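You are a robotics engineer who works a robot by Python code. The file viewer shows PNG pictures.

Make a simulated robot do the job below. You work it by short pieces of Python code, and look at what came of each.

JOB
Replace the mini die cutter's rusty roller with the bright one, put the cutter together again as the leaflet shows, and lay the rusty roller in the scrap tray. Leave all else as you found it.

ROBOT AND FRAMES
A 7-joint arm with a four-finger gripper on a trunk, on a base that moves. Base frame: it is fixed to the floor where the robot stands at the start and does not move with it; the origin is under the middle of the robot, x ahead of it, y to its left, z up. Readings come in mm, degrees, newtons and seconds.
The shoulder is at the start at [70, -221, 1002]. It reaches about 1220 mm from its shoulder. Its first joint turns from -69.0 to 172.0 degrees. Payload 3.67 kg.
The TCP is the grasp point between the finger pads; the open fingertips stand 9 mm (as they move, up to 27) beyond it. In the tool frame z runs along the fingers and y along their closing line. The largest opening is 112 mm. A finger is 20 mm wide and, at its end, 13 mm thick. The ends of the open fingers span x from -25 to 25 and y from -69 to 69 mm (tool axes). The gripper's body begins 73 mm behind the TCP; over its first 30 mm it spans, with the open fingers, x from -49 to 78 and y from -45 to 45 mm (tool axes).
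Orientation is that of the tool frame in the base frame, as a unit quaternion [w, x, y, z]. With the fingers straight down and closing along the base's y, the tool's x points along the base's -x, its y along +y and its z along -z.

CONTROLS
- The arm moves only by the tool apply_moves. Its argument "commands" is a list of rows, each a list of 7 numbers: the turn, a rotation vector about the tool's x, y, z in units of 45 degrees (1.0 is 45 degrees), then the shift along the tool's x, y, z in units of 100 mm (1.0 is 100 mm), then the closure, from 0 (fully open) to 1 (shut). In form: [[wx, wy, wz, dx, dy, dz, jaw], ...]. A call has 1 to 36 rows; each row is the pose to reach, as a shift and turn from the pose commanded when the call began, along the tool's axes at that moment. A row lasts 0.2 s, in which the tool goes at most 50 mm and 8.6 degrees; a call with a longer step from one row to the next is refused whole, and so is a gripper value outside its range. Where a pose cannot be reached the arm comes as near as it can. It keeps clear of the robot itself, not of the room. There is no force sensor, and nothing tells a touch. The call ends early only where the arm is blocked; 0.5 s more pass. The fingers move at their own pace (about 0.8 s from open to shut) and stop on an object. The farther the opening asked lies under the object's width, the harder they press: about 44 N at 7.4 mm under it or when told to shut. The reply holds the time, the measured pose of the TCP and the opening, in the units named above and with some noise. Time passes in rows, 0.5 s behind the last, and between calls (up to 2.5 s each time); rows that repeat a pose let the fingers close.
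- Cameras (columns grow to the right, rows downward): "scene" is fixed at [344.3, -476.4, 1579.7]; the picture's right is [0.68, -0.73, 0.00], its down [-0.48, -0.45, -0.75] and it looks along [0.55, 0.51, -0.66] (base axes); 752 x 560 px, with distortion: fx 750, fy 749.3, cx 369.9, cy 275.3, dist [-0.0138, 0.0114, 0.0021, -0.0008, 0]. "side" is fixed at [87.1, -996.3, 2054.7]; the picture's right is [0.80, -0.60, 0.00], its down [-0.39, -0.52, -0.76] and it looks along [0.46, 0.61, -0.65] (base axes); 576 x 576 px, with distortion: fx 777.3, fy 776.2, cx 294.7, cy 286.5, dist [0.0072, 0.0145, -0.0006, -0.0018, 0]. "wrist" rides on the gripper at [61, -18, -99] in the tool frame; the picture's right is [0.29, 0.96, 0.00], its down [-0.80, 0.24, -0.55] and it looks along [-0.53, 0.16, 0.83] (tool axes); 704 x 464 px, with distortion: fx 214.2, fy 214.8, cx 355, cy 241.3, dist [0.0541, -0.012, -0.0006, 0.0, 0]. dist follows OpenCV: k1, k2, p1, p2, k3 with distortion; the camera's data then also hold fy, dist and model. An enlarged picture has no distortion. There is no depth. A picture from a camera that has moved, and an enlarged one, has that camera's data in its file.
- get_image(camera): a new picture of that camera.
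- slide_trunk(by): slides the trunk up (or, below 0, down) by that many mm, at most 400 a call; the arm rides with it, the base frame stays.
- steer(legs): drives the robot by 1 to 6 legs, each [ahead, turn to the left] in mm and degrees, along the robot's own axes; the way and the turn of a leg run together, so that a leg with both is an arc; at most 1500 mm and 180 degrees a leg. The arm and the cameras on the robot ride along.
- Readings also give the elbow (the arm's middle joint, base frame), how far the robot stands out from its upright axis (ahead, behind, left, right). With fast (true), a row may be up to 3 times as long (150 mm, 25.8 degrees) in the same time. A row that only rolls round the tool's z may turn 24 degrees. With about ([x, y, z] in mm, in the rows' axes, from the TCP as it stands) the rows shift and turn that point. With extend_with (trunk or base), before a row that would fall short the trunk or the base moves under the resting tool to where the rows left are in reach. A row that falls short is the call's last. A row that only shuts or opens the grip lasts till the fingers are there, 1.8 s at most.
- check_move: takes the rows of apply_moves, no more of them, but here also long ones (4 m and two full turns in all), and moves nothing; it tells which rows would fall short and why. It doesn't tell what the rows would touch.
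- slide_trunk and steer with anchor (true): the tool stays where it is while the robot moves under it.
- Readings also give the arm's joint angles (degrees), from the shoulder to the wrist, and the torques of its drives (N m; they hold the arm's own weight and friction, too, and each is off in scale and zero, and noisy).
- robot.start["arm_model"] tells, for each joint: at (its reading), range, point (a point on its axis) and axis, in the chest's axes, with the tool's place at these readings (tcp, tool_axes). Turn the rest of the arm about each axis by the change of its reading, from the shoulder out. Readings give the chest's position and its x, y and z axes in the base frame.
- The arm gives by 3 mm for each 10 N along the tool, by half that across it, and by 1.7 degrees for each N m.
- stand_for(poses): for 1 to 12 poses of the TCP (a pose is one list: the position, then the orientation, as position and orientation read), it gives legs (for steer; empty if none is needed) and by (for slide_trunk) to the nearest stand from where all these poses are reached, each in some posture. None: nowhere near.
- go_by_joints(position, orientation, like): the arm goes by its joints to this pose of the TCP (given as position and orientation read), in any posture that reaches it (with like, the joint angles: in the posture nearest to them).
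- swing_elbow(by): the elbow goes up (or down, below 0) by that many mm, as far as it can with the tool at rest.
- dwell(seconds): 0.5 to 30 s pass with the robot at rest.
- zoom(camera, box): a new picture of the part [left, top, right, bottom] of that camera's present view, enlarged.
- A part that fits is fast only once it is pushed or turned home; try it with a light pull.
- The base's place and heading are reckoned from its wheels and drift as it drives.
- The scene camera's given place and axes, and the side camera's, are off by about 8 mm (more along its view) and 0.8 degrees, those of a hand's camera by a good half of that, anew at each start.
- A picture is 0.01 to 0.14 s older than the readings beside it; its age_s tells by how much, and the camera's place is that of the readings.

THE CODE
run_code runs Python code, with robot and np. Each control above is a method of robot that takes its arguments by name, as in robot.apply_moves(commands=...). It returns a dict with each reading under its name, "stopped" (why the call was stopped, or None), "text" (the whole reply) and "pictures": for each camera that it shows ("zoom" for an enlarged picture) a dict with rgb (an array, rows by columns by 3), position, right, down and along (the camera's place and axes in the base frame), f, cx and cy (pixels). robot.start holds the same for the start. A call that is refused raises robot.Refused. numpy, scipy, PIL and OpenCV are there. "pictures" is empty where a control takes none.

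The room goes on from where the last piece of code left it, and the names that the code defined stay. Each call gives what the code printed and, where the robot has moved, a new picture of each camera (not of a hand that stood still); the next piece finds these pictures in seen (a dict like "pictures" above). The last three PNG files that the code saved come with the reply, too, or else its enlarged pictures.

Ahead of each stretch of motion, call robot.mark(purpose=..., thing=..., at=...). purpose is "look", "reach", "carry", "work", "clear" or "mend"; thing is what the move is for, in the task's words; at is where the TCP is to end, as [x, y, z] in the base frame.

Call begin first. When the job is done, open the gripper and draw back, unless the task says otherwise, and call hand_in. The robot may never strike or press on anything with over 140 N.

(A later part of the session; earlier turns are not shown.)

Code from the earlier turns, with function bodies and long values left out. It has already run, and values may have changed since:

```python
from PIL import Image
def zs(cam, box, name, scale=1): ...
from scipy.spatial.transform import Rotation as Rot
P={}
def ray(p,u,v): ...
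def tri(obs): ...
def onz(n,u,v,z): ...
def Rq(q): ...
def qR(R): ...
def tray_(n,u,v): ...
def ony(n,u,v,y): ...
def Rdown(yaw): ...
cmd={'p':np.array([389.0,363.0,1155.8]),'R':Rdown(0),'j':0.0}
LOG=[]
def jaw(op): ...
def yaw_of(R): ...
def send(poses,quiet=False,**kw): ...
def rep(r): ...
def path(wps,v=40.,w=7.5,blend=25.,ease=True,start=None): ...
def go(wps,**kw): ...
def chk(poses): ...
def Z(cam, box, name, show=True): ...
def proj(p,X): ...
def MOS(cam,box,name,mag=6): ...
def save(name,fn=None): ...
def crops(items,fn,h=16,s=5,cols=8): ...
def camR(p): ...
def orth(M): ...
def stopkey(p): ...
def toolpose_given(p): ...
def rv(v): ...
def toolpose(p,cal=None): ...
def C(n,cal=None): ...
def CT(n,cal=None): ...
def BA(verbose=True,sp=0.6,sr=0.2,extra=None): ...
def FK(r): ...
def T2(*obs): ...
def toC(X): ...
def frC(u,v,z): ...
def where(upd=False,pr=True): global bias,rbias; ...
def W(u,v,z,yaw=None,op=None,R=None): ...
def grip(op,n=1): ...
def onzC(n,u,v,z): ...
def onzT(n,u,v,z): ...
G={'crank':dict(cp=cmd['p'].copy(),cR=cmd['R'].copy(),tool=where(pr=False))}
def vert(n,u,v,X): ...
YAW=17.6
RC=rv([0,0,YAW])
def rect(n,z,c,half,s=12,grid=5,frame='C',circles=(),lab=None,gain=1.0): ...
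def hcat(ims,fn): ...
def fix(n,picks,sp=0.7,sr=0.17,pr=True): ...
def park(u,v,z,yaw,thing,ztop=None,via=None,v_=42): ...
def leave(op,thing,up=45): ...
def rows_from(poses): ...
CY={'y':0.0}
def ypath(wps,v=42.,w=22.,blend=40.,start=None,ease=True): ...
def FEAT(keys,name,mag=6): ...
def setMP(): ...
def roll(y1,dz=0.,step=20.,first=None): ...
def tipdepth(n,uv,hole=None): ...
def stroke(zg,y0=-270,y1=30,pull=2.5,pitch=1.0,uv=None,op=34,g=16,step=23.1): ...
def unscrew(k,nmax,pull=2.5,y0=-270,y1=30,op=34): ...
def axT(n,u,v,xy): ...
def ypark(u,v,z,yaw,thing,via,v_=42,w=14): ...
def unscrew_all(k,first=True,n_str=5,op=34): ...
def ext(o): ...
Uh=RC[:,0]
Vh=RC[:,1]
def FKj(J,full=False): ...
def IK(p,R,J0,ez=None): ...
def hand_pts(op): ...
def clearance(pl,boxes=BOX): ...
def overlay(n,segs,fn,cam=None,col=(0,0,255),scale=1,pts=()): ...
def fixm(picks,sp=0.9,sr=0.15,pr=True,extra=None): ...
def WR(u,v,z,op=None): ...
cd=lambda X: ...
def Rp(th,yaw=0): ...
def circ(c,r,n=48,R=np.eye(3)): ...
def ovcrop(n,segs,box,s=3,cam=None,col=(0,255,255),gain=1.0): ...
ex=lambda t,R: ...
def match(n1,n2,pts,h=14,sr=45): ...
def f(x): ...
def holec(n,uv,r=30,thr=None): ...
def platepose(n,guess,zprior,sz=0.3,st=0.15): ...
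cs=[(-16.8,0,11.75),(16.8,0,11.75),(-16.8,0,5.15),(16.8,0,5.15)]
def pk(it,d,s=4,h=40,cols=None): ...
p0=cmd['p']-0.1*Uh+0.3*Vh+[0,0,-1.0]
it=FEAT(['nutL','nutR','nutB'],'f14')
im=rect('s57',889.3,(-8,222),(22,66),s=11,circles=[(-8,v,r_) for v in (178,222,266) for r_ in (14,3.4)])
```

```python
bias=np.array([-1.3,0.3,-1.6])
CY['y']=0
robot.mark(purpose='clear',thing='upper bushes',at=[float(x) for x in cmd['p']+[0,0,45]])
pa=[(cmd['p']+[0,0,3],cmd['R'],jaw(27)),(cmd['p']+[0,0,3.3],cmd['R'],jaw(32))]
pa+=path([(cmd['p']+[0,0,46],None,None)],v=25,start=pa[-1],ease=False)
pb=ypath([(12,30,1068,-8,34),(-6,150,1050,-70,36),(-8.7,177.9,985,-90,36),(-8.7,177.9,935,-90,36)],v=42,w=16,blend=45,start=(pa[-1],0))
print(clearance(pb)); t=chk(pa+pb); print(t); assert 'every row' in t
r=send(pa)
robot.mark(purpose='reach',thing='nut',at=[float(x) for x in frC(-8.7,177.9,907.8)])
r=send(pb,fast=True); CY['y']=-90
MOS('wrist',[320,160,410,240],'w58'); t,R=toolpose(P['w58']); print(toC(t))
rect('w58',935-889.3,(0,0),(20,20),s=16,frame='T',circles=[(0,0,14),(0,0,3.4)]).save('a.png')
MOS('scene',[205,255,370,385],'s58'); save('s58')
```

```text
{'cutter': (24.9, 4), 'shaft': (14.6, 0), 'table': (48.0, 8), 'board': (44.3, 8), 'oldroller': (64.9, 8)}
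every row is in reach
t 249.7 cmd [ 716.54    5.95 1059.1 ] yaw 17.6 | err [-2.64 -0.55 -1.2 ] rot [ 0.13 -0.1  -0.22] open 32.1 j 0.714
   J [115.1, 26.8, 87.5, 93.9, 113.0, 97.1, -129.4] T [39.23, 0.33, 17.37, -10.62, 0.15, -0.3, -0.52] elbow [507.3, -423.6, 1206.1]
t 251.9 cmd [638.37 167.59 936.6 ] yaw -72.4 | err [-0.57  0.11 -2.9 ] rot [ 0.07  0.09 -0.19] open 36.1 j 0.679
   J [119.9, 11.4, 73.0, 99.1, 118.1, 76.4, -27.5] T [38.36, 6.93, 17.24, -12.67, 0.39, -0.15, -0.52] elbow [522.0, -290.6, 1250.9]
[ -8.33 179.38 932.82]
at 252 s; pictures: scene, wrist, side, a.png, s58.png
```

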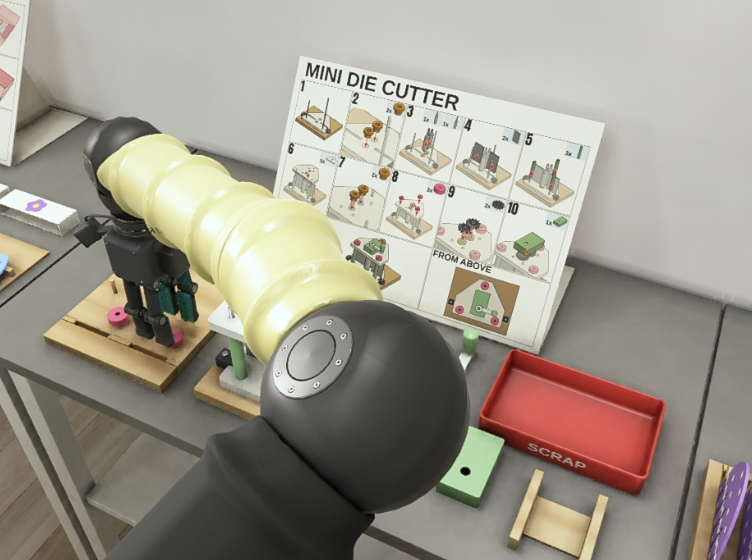

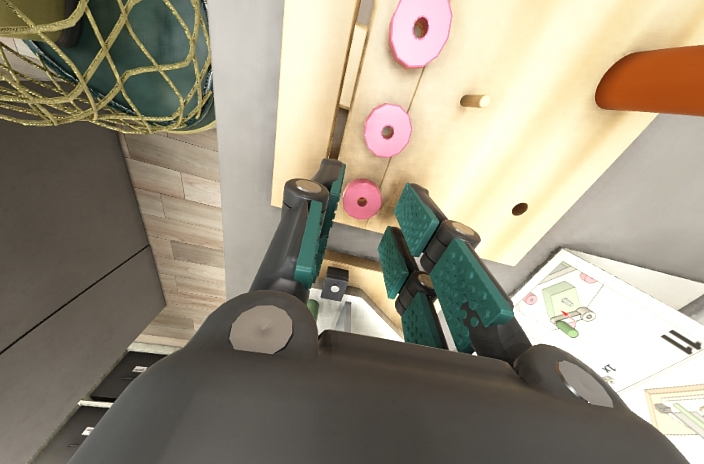

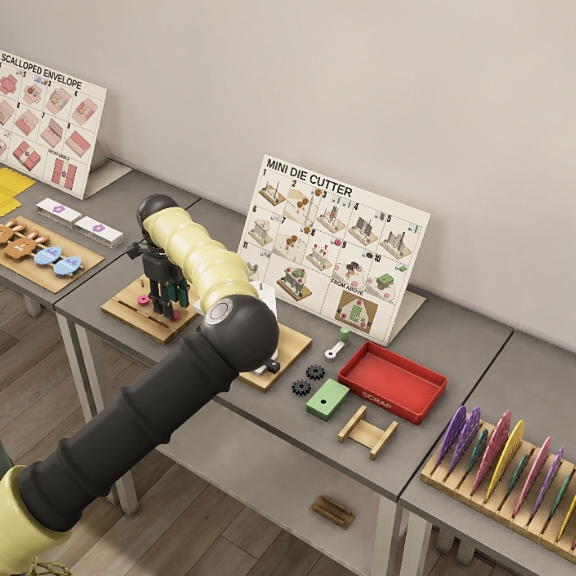

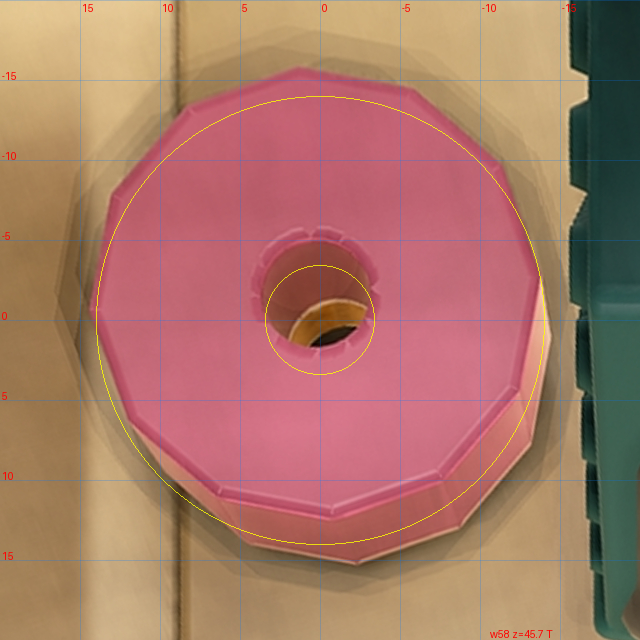

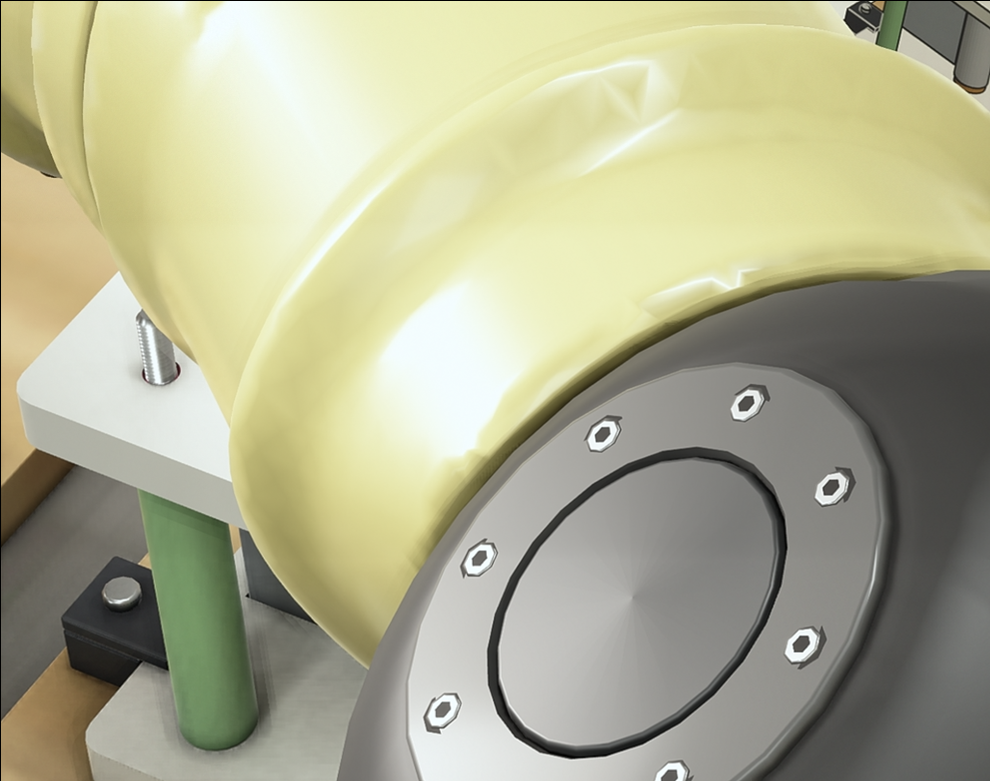

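```python
def nutT(n,guess=18.5,show=None):
    """fit the nut's top face (12-gon outline of the bore's rim and outer edge) in the tool frame"""
    pass
p=cmd['p']-1.0*Vh+0.15*Uh; p[2]=910.9
pl=path([(p,Rdown(YAW-86),None)],v=12); CY['y']=-86
r=send(pl+[(p,Rdown(YAW-86),jaw(16))])
MOS('wrist',[320,170,420,260],'w59'); t,R=toolpose(P['w59']); print(toC(t))
cn=[(0,0,14),(0,0,3.4)]
hcat([rect('w59',19.3,(0,0),(18,18),s=18,frame='T',circles=cn),rect('w26',18.5,(0,0),(18,18),s=18,frame='T',circles=cn)],'a.png')
```

```text
t 253.5 cmd [638.81 166.68 910.9 ] yaw -68.4 | err [ 0.19 -0.28 -0.9 ] rot [ 0.22  0.13 -0.25] open 24.9 j 0.857
   J [118.1, 11.4, 72.5, 99.8, 116.3, 75.2, -30.9] T [37.83, 6.87, 16.85, -12.19, 0.24, -0.23, -0.45] elbow [529.7, -291.0, 1236.9]
[ -8.94 178.69 908.92]
at 254 s; pictures: scene, wrist, side, a.png
```

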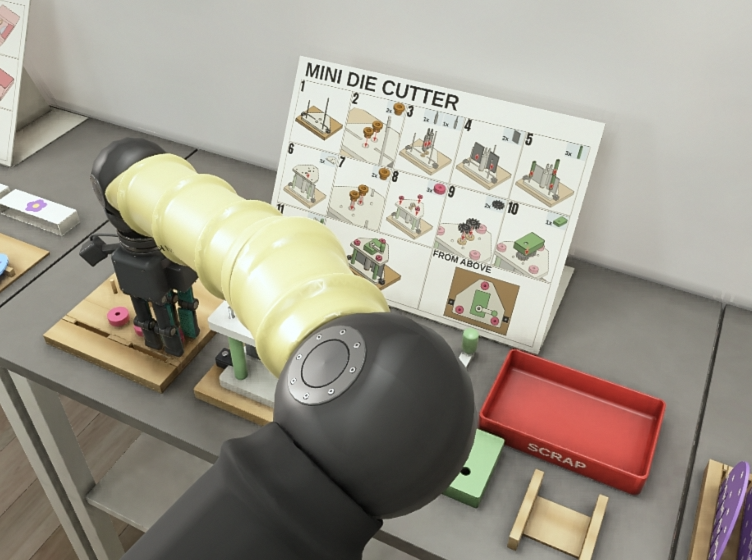

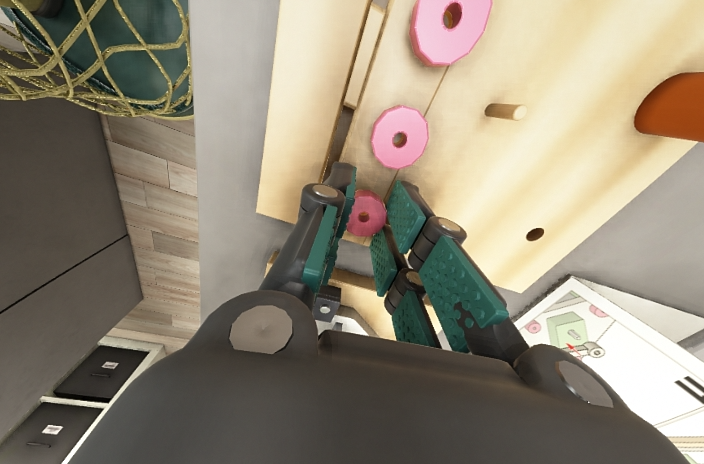

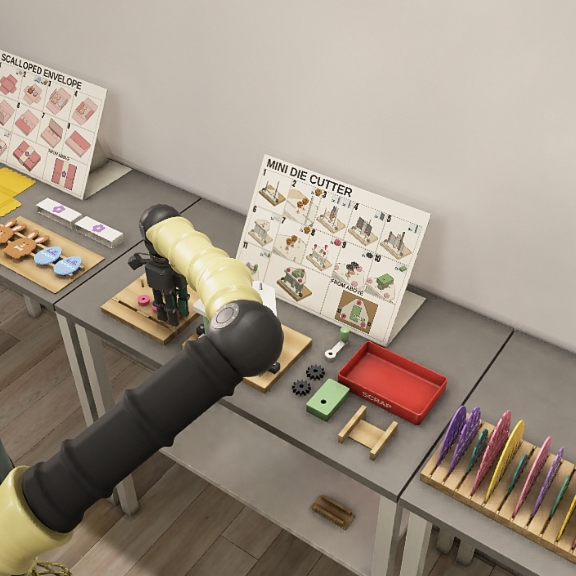

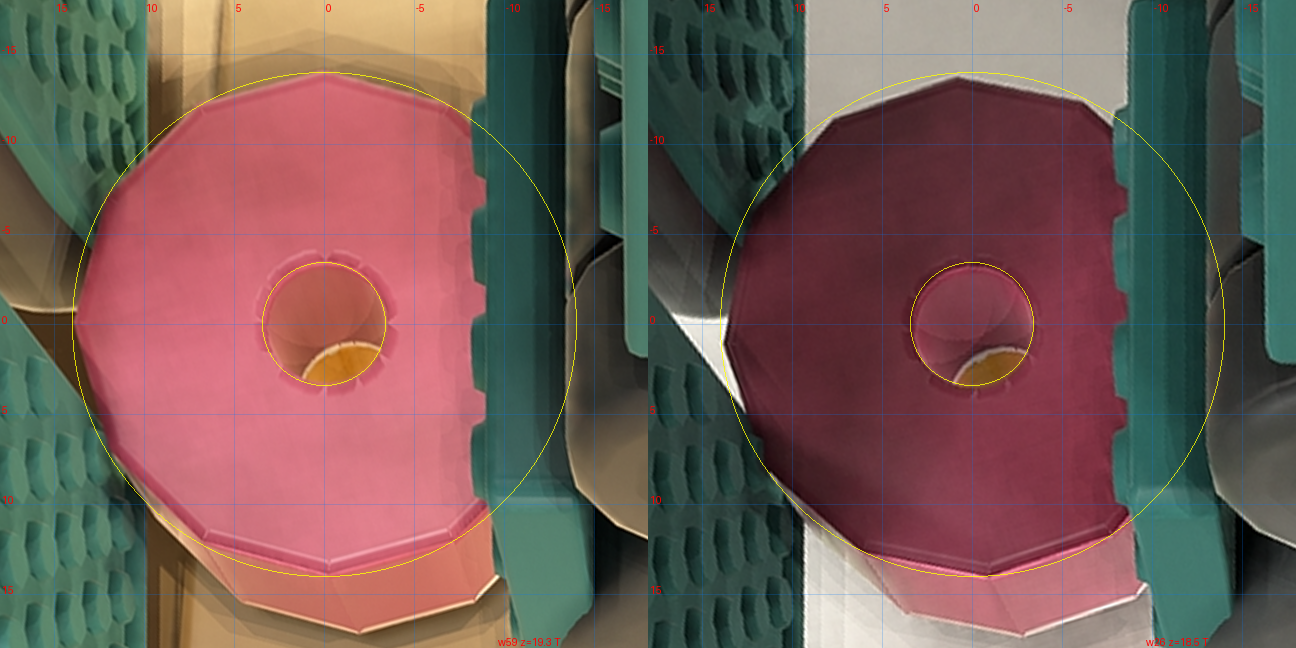

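```python
bias=np.array([-1.0,0.3,-1.8])
pl=ypath([(-8.7,177.9,950,-86,None),(5,160,1045,-55,None),(70,40,1062,15,None),(80,0,1060,30,None),(80,0,1040,30,None)],v=42,w=16,blend=40)
print(clearance(pl)); t=chk(pl); print(t); assert 'every row' in t
robot.mark(purpose='carry',thing='nut',at=[float(x) for x in frC(80,0,1024)])
r=send(pl,fast=True); CY['y']=30
it=FEAT(['nutL','nutR','nutB','rear','tip'],'f15')
crops(it,'a.png',h=40,s=4,cols=5)
MOS('wrist',[320,170,420,260],'w60')
rect('w60',19.3,(0,0),(18,18),s=18,frame='T',circles=cn).save('b.png')
```

```text
{'cutter': (9.0, 10), 'shaft': (41.8, 9), 'table': (43.2, 0), 'board': (41.4, 0), 'oldroller': (69.7, 0)}
every row is in reach
t 256.2 cmd [ 776.41   24.84 1041.8 ] yaw 47.6 | err [-1.81  1.26 -1.5 ] rot [-0.21 -0.09  0.05] open 24.9 j 0.857
   J [110.6, 21.9, 89.4, 84.3, 108.3, 99.0, -163.8] T [42.98, 1.46, 18.19, -9.46, 0.32, -0.29, -0.52] elbow [532.7, -383.5, 1178.4]
out nutR
at 256 s; pictures: scene, wrist, side, a.png, b.png
```

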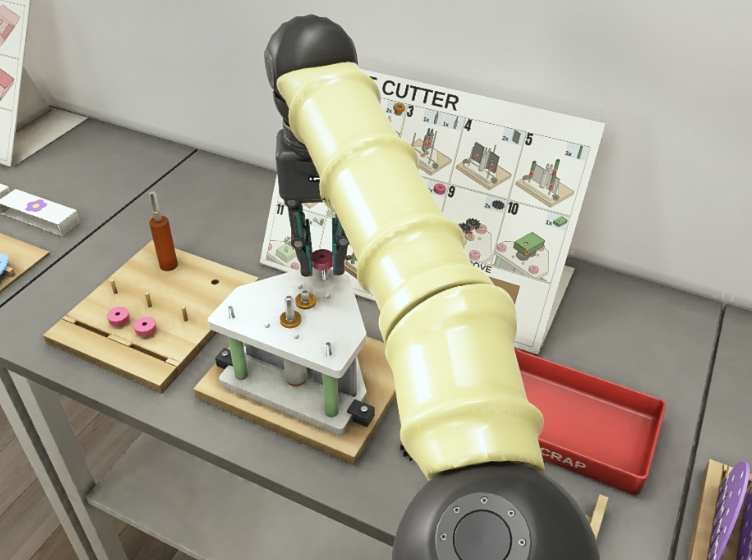

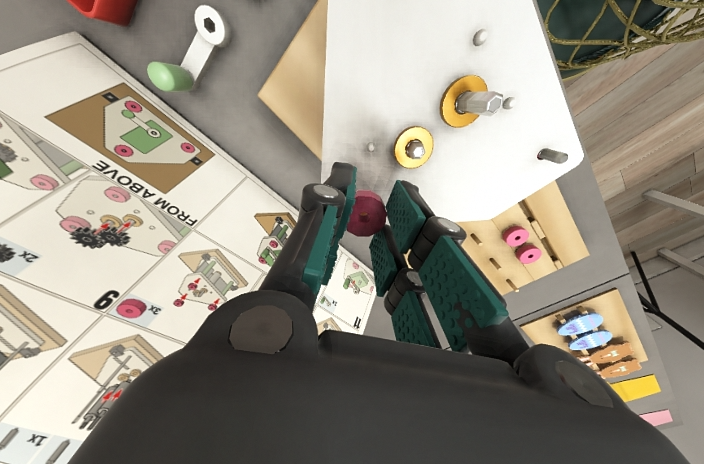

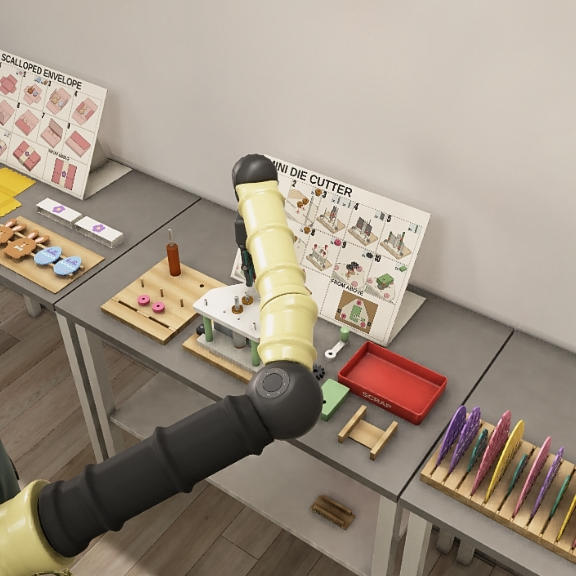

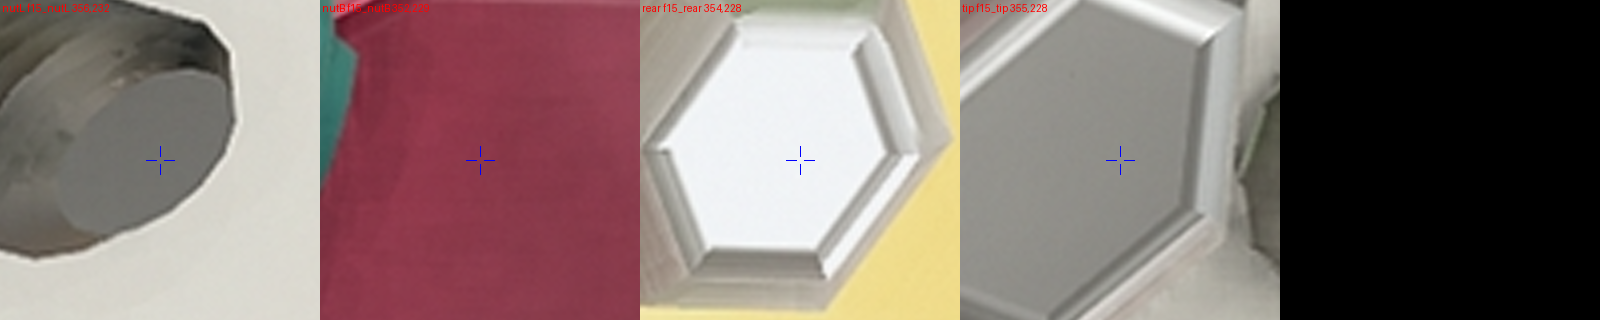

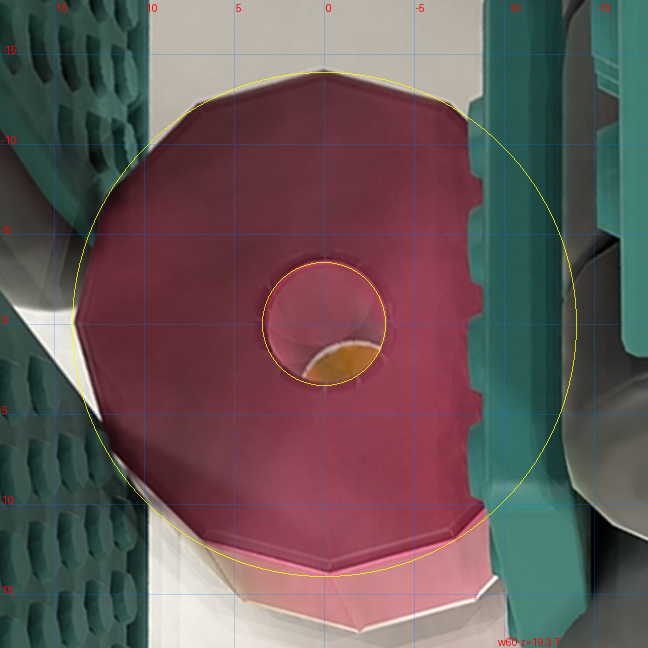

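```python
crops(it,'a.png',h=64,s=2.5 if False else 3,cols=4)
MOS('scene',[285,235,360,305],'s60')
t,R=fixm(pk(it,{'nutL':(142,152),'rear':(778,150,3)}))
N0=t+R@np.array([0,0,19.5]); print('nut top',toC(N0))
im=ovcrop('s60',[[frC(80,0,987),frC(80,0,1030)]],[180,130,420,400],s=3)
hcat([im,rect('s60',toC(N0)[2],(80,0),18,s=20,grid=2,circles=[(80,0,14),(80,0,3.4)])],'b.png')
```

```text
fix corr [-0.34  0.33  0.09  0.    0.   -0.  ] res [-0.  -0.   0.2  0.1] 
   tool C [  79.11    1.91 1040.44] rot dev C [-0.22  0.09 -0.01] dev [-2.43  1.85 -1.36]
nut top [  79.08    1.84 1020.94]
at 256 s; pictures: a.png, b.png
```

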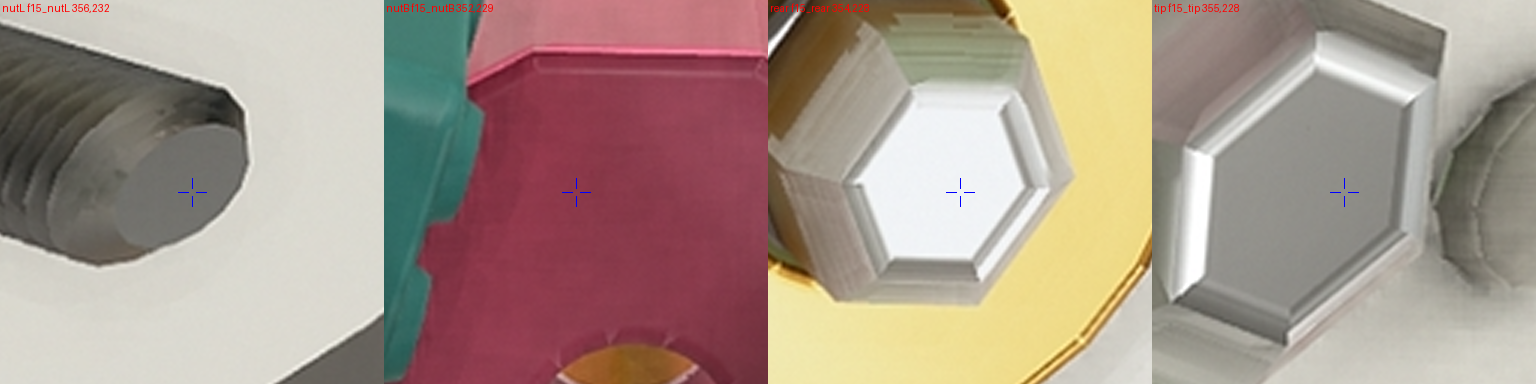

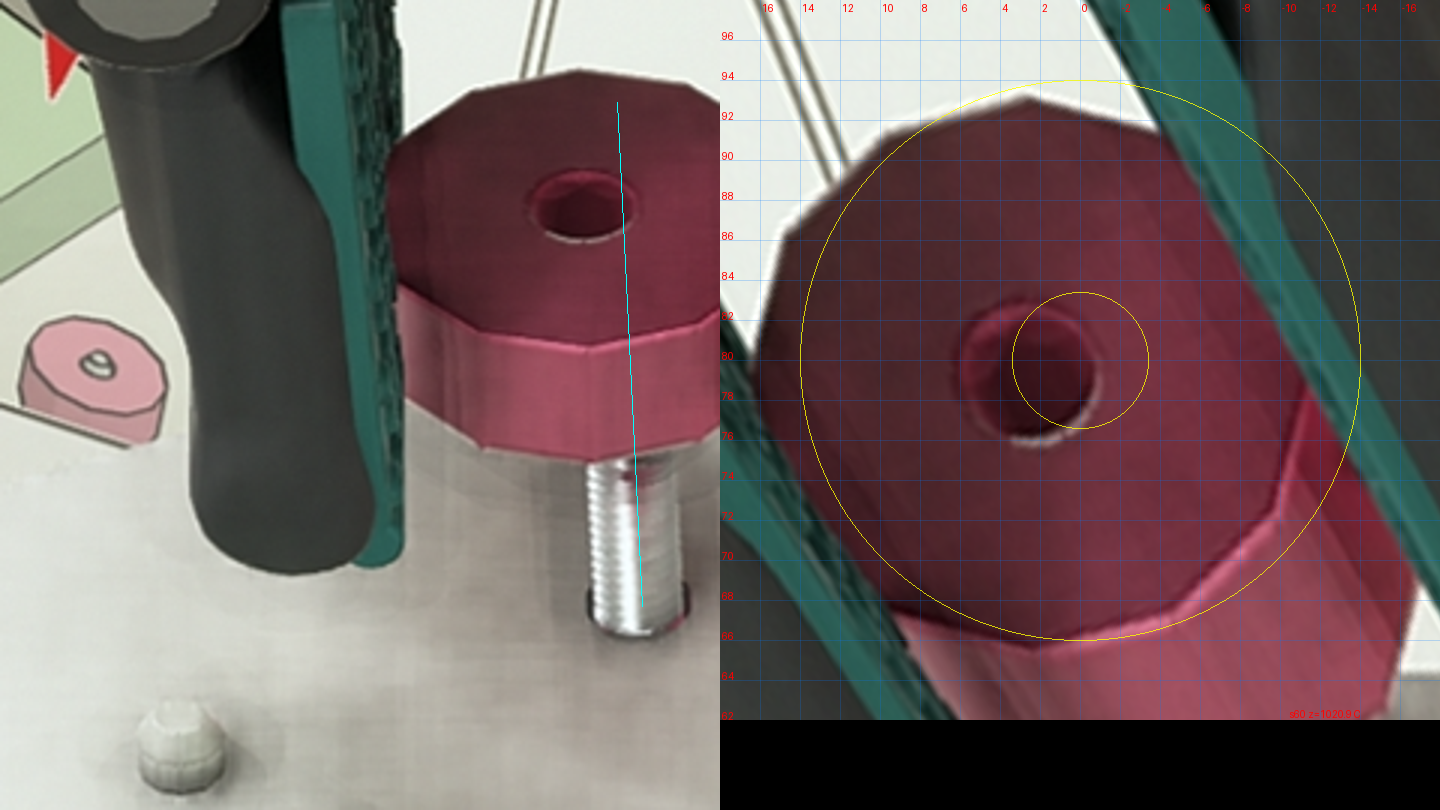

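```python
r=send(path([(cmd['p']+0.8*Uh-2.0*Vh+[0,0,-2.5],None,None)],v=3))
it=FEAT(['nutL','rear','tip'],'f16')
crops(it,'a.png',h=64,s=3,cols=4)
MOS('scene',[285,235,360,305],'s61')
rect('s61',1018.4,(80,0),18,s=20,grid=2,circles=[(80,0,14),(80,0,3.4)]).save('b.png')
```

```text
t 256.8 cmd [ 777.77   23.18 1039.3 ] yaw 47.6 | err [-0.07  0.52 -0.1 ] rot [-0.21 -0.09 -0.16] open 24.9 j 0.857
   J [110.5, 22.0, 89.3, 84.3, 108.2, 98.9, -163.9] T [43.02, 1.62, 17.7, -9.3, 0.19, -0.22, -0.48] elbow [538.4, -382.2, 1174.0]
at 257 s; pictures: scene, wrist, side, a.png, b.png
```

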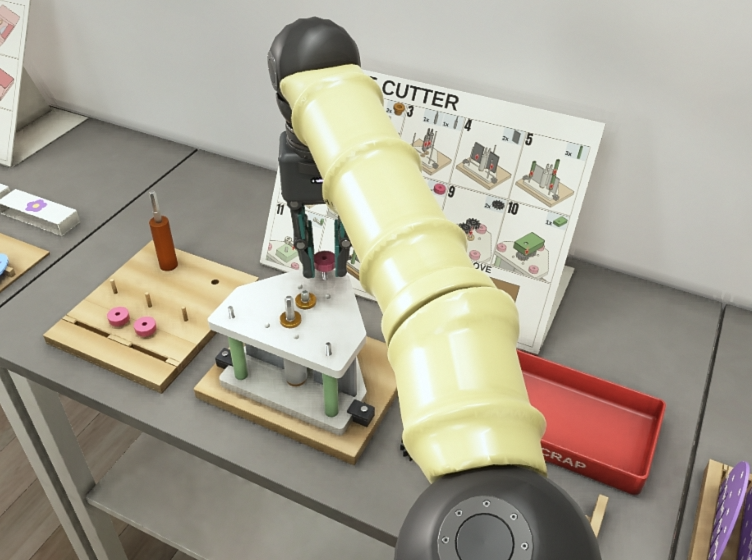

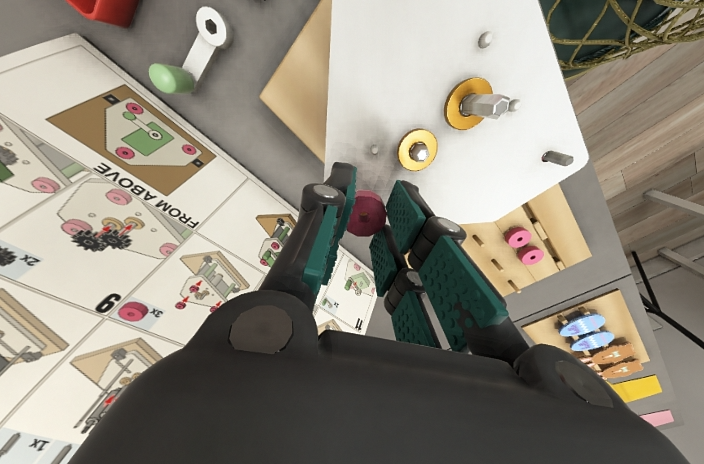

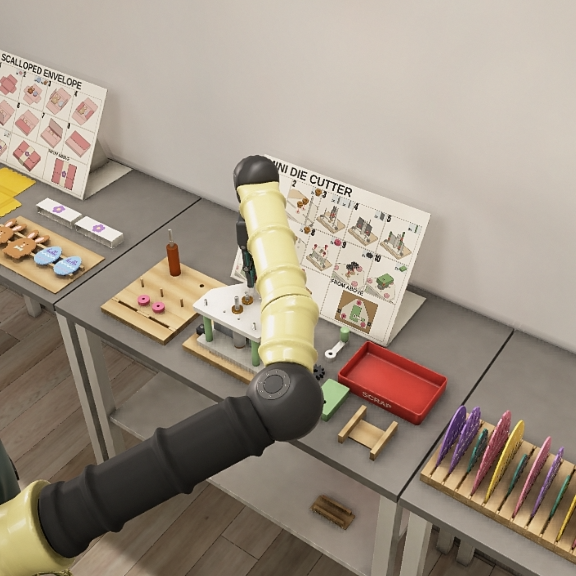

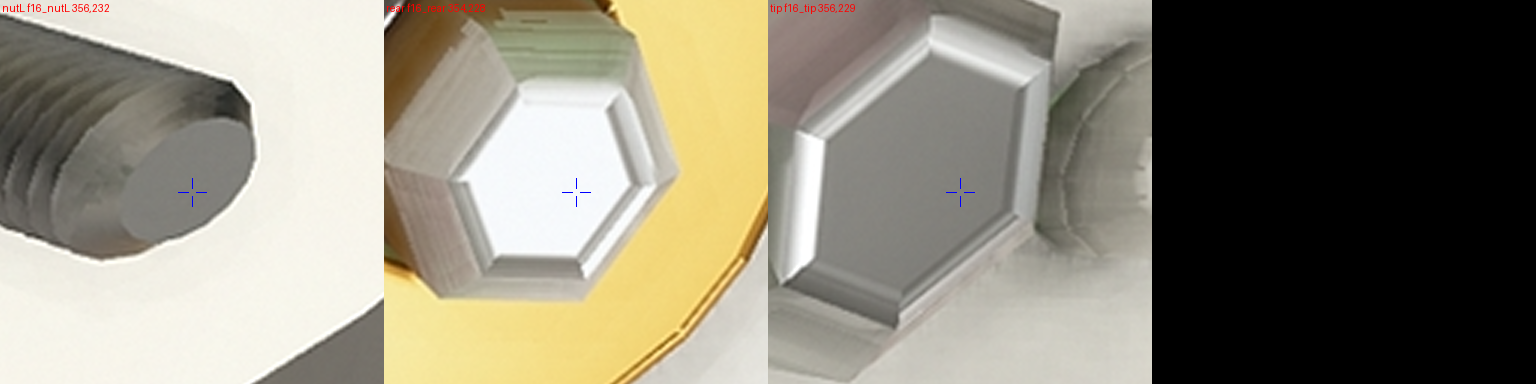

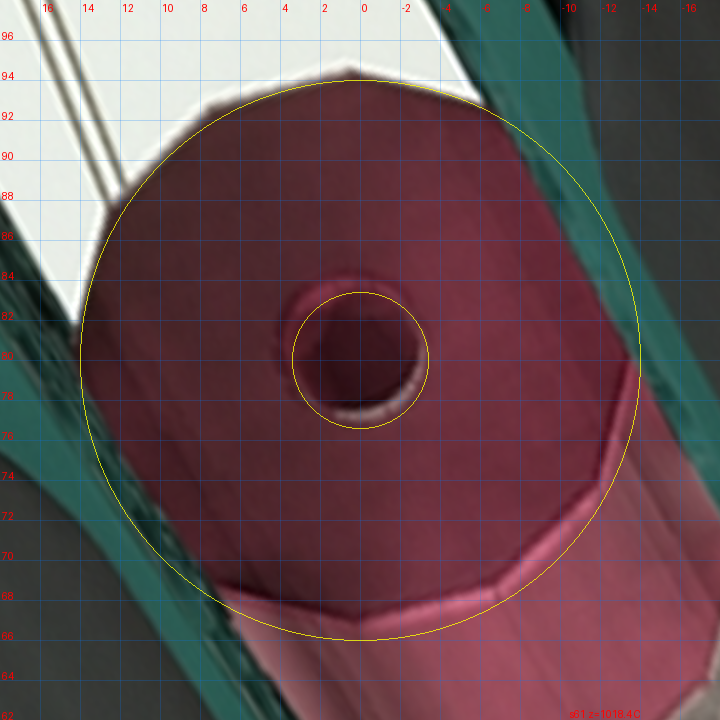

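```python
t,R=fixm(pk(it,{'nutL':(187,181),'rear':(551,179,3)},s=3,h=64))
N0=t+R@np.array([0,0,19.5]); print('nut top',toC(N0))
r=send(path([(cmd['p']-0.3*Uh+[0,0,-9],None,None)],v=4))
MOS('wrist',[320,170,420,260],'w62')
MOS('scene',[285,240,360,310],'s62')
hcat([rect('w62',19.3,(0,0),(18,18),s=18,frame='T',circles=cn),rect('s62',1009.4,(80,0),18,s=18,grid=2,circles=[(80,0,14),(80,0,3.4)])],'b.png')
```

```text
fix corr [-0.54  0.72 -0.38 -0.01 -0.03 -0.02] res [-0.1 -0.1  0.7  0.2] 
   tool C [  80.     -0.55 1038.85] rot dev C [-0.17  0.03 -0.01] dev [-2.2   1.44 -0.45]
nut top [  79.99   -0.61 1019.35]
t 257.9 cmd [ 777.49   23.08 1030.3 ] yaw 47.6 | err [-0.79 -0.78  0.  ] rot [-0.06 -0.15 -0.06] open 24.9 j 0.857
   J [110.1, 22.4, 89.1, 85.0, 107.8, 98.2, -163.7] T [42.11, 3.6, 16.87, -8.83, 0.34, 0.68, -0.5] elbow [536.5, -386.5, 1170.0]
at 258 s; pictures: scene, wrist, side, b.png
```

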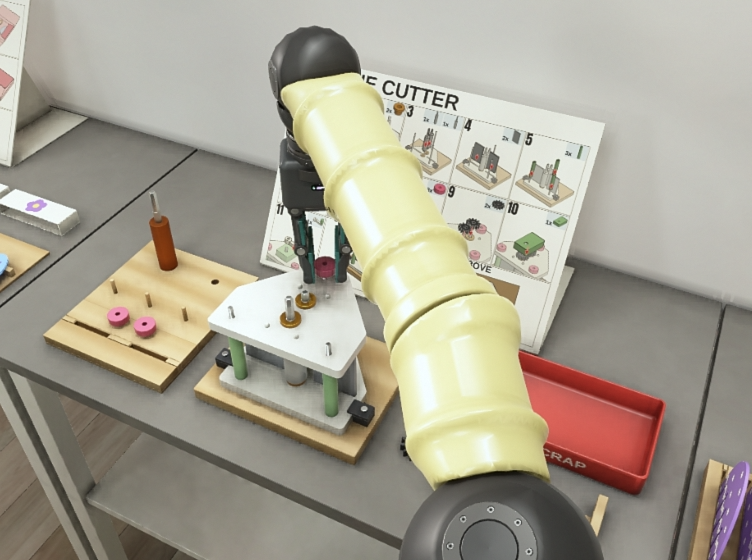

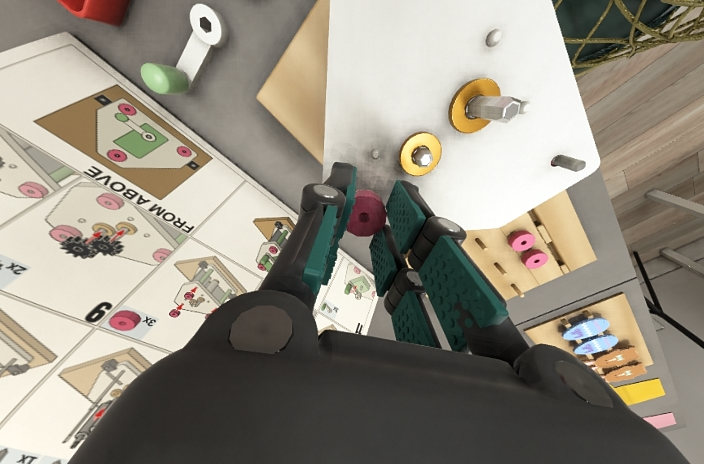

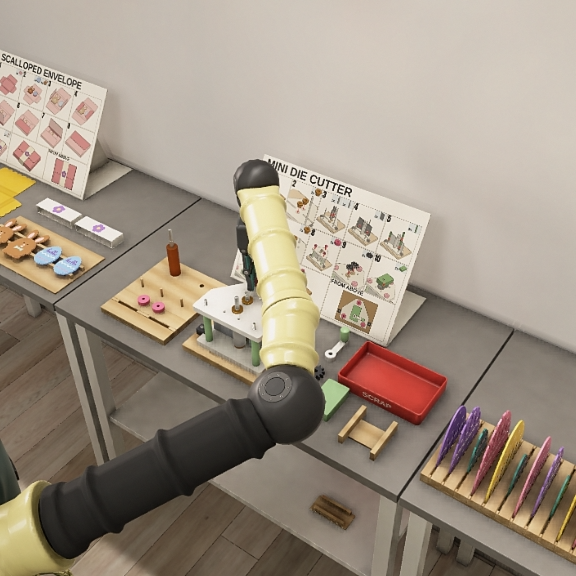

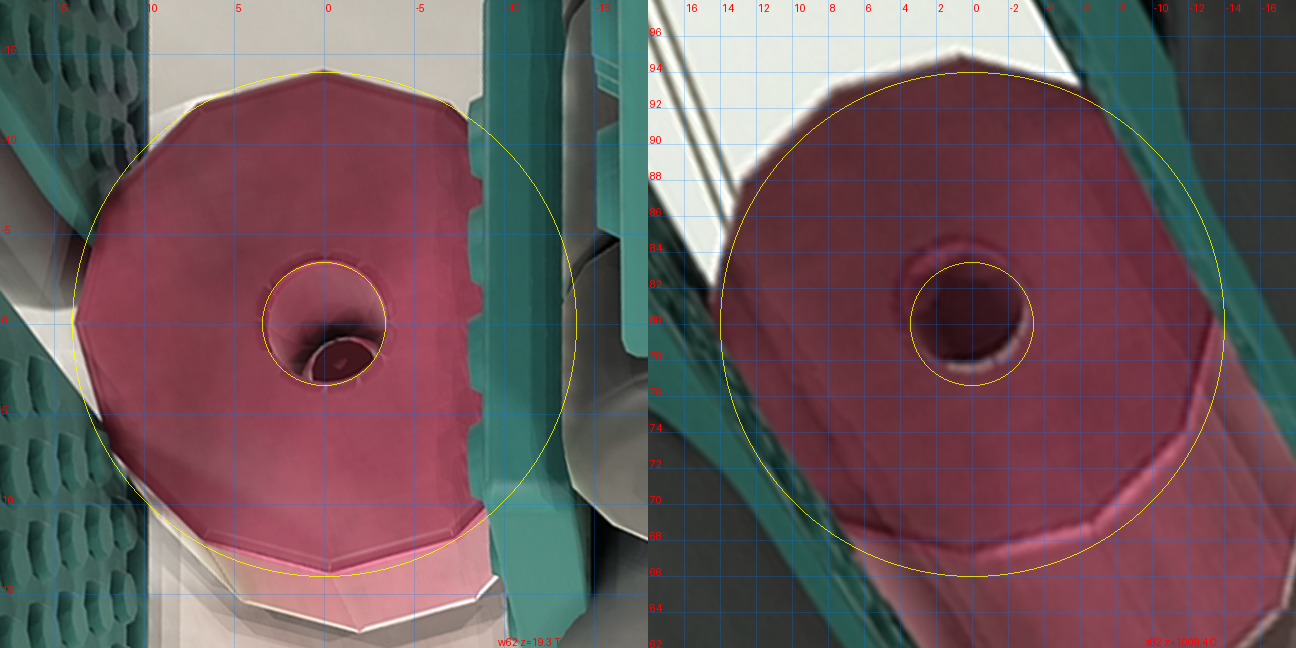

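```python
def JAC(r,off=(0,0,0)):
    J=np.array(r['joint angles'],float); p0,R0=FK(r); x0=p0+R0@np.array(off); out=[]
    for i in range(7):
        d=dict(r); JJ=J.copy(); JJ[i]+=0.1; d['joint angles']=JJ; p,R=FK(d)
        out.append(np.r_[(p+R@np.array(off)-x0)/1000,Rot.from_matrix(R@R0.T).as_rotvec()]/np.radians(0.1))
    return np.array(out)
SIG=np.array([0.45,0.4,0.3,0.35,0.09,0.07,0.05])
def force(r,r0,off=(0,0,27)):
    A=-JAC(r,off)[:,:3]; d=np.array(r['joint torques'])-np.array(r0['joint torques'])
    F=np.linalg.lstsq(A/SIG[:,None],d/SIG,rcond=None)[0]
    return (RC.T@F).round(1),((A@F-d)/SIG).round(1)
print('bush press',force(LOG[-7]['r'],LOG[-8]['r']),[l['r']['clock'] for l in LOG[-9:]])
print('now',force(LOG[-1]['r'],LOG[-2]['r']),force(LOG[-1]['r'],LOG[-3]['r']))
for i in range(-10,-6): print(LOG[i]['r']['clock'],force(LOG[i]['r'],LOG[i-1]['r']))
```

```text
bush press (array([ 1. , -0.4,  7.7]), array([ 1.1, -1.1, -0.9, -0.2, -0.1,  0.2,  2. ])) [246.4, 247.4, 248.3, 249.7, 251.9, 253.5, 256.2, 256.8, 257.9]
now (array([2.9, 2.3, 0.9]), array([ 0.6, -1.2, -0.5, -0.2, -0.3,  0.3,  0.4])) (array([2.8, 2.8, 1.4]), array([-0.2, -0.8,  0.1, -0.9,  0. ,  0.3, -0.4]))
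245.5 (array([ 0.2, -0.5, -0.2]), array([-0.9, -1.3,  0.4, -2. ,  0.3,  0.5, -1. ]))
246.4 (array([-0.4,  0.3, -0.3]), array([-1.1,  2.3,  1.3,  2.3, -0.4, -0.6,  1.6]))
247.4 (array([ 0.1, -0. ,  0.4]), array([-0.5,  0.9, -0.1, -1.2,  0.9, -0.3, -2. ]))
248.3 (array([ 1. , -0.4,  7.7]), array([ 1.1, -1.1, -0.9, -0.2, -0.1,  0.2,  2. ]))
at 258 s; pictures: none, as the robot has not moved
```

```python
r0B=LOG[-2]['r']
r=send(path([(cmd['p']+0.45*Uh+0.4*Vh+[0,0,-7.4],None,None)],v=3))
print(force(r,r0B))
MOS('wrist',[320,170,420,260],'w63')
MOS('scene',[285,240,360,310],'s63')
hcat([rect('w63',19.3,(0,0),(18,18),s=18,frame='T',circles=cn),rect('s63',1004.5,(80,0),18,s=18,grid=2,circles=[(80,0,14),(80,0,3.4)])],'b.png')
```

```text
t 259.0 cmd [ 777.79   23.6  1022.9 ] yaw 47.6 | err [-0.99  0.6   1.8 ] rot [ 0.05 -0.1  -0.21] open 24.3 j 0.857
   J [109.7, 22.4, 89.0, 85.2, 107.6, 97.8, -163.6] T [37.54, 3.61, 13.04, -8.76, -0.25, 0.39, -0.55] elbow [534.0, -384.0, 1166.7]
(array([0.4, 3.2, 7.9]), array([-0.3, -1.1,  0.3, -0.5, -0.3,  0.4,  1.4]))
at 259 s; pictures: scene, wrist, side, b.png
```

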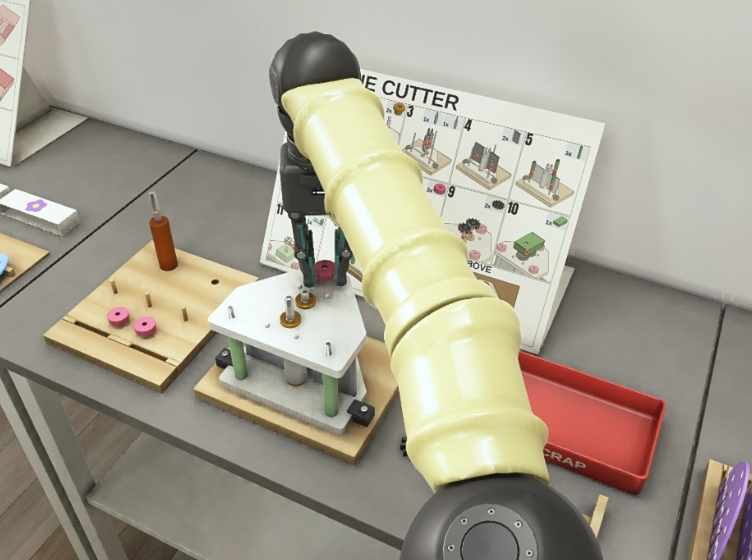

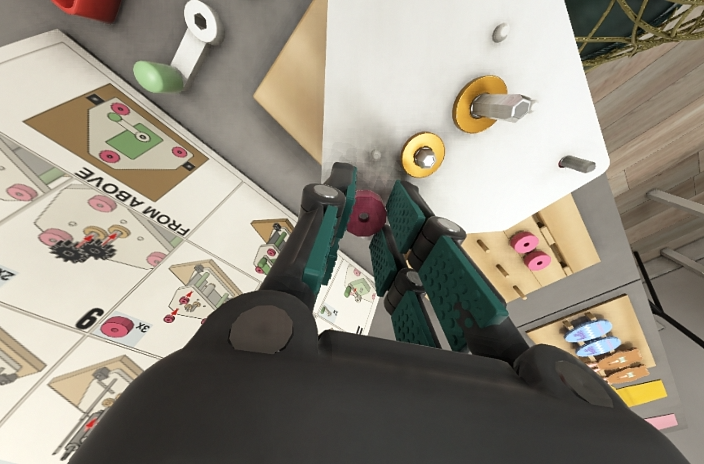

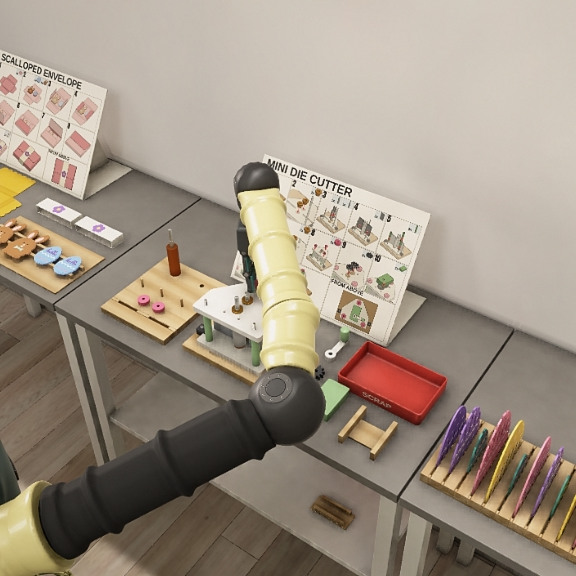

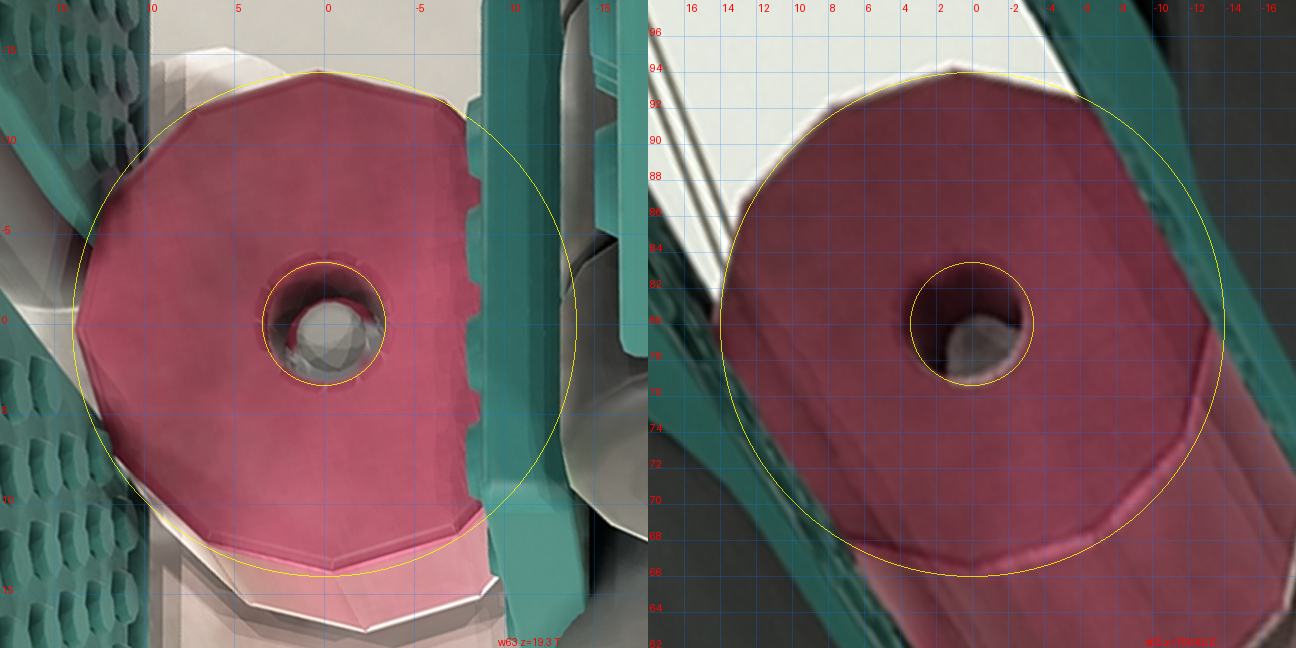

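```python
def turnrows(p,y0,y1,j,dz=None,step=23.2,first=None):
    dz=(y1-y0)/360. if dz is None else dz
    ys=[]
    a=y0
    if first: a=y0+np.sign(y1-y0)*first; ys=[a]
    n=int(np.ceil(abs(y1-a)/step)); ys+=list(np.linspace(a,y1,n+1)[1:])
    return [(p+[0,0,dz*(y-y0)/(y1-y0)],Rdown(YAW+y),j) for y in ys]
def nutpic(n,z=19.3,s=18,half=18):
    MOS('wrist',[320,170,420,260],n)
    return rect(n,z,(0,0),(half,half),s=s,frame='T',grid=(5 if half>8 else 1),circles=cn)
robot.mark(purpose='work',thing='nut',at=[float(x) for x in frC(80,0,1020.5)])
pl=turnrows(cmd['p']+0.4*Vh+[0,0,0.5],30,-270,jaw(16),first=8)
r=send(pl); CY['y']=-270
print(force(r,LOG[38]['r']))
a=nutpic('w64')
hcat([a,rect('w63',19.3,(0,0),(5,5),s=60,frame='T',grid=1,circles=cn),rect('w64',19.3,(0,0),(5,5),s=60,frame='T',grid=1,circles=cn)],'b.png')
```

```text
t 262.2 cmd [ 777.67   23.98 1022.57] yaw 107.6 | err [-1.67  0.52  0.83] rot [ 0.25 -0.04  0.06] open 24.3 j 0.857
   J [136.2, 12.4, 48.1, 85.3, 139.9, 73.0, 119.8] T [34.99, 5.34, 6.35, -16.69, -0.63, 0.05, -0.53] elbow [443.7, -306.2, 1356.1]
(array([-0.9,  3.6,  4. ]), array([-1.5,  2.7, -0.1, -1.2,  1.6, -0.2,  0. ]))
at 262 s; pictures: scene, wrist, side, b.png
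```

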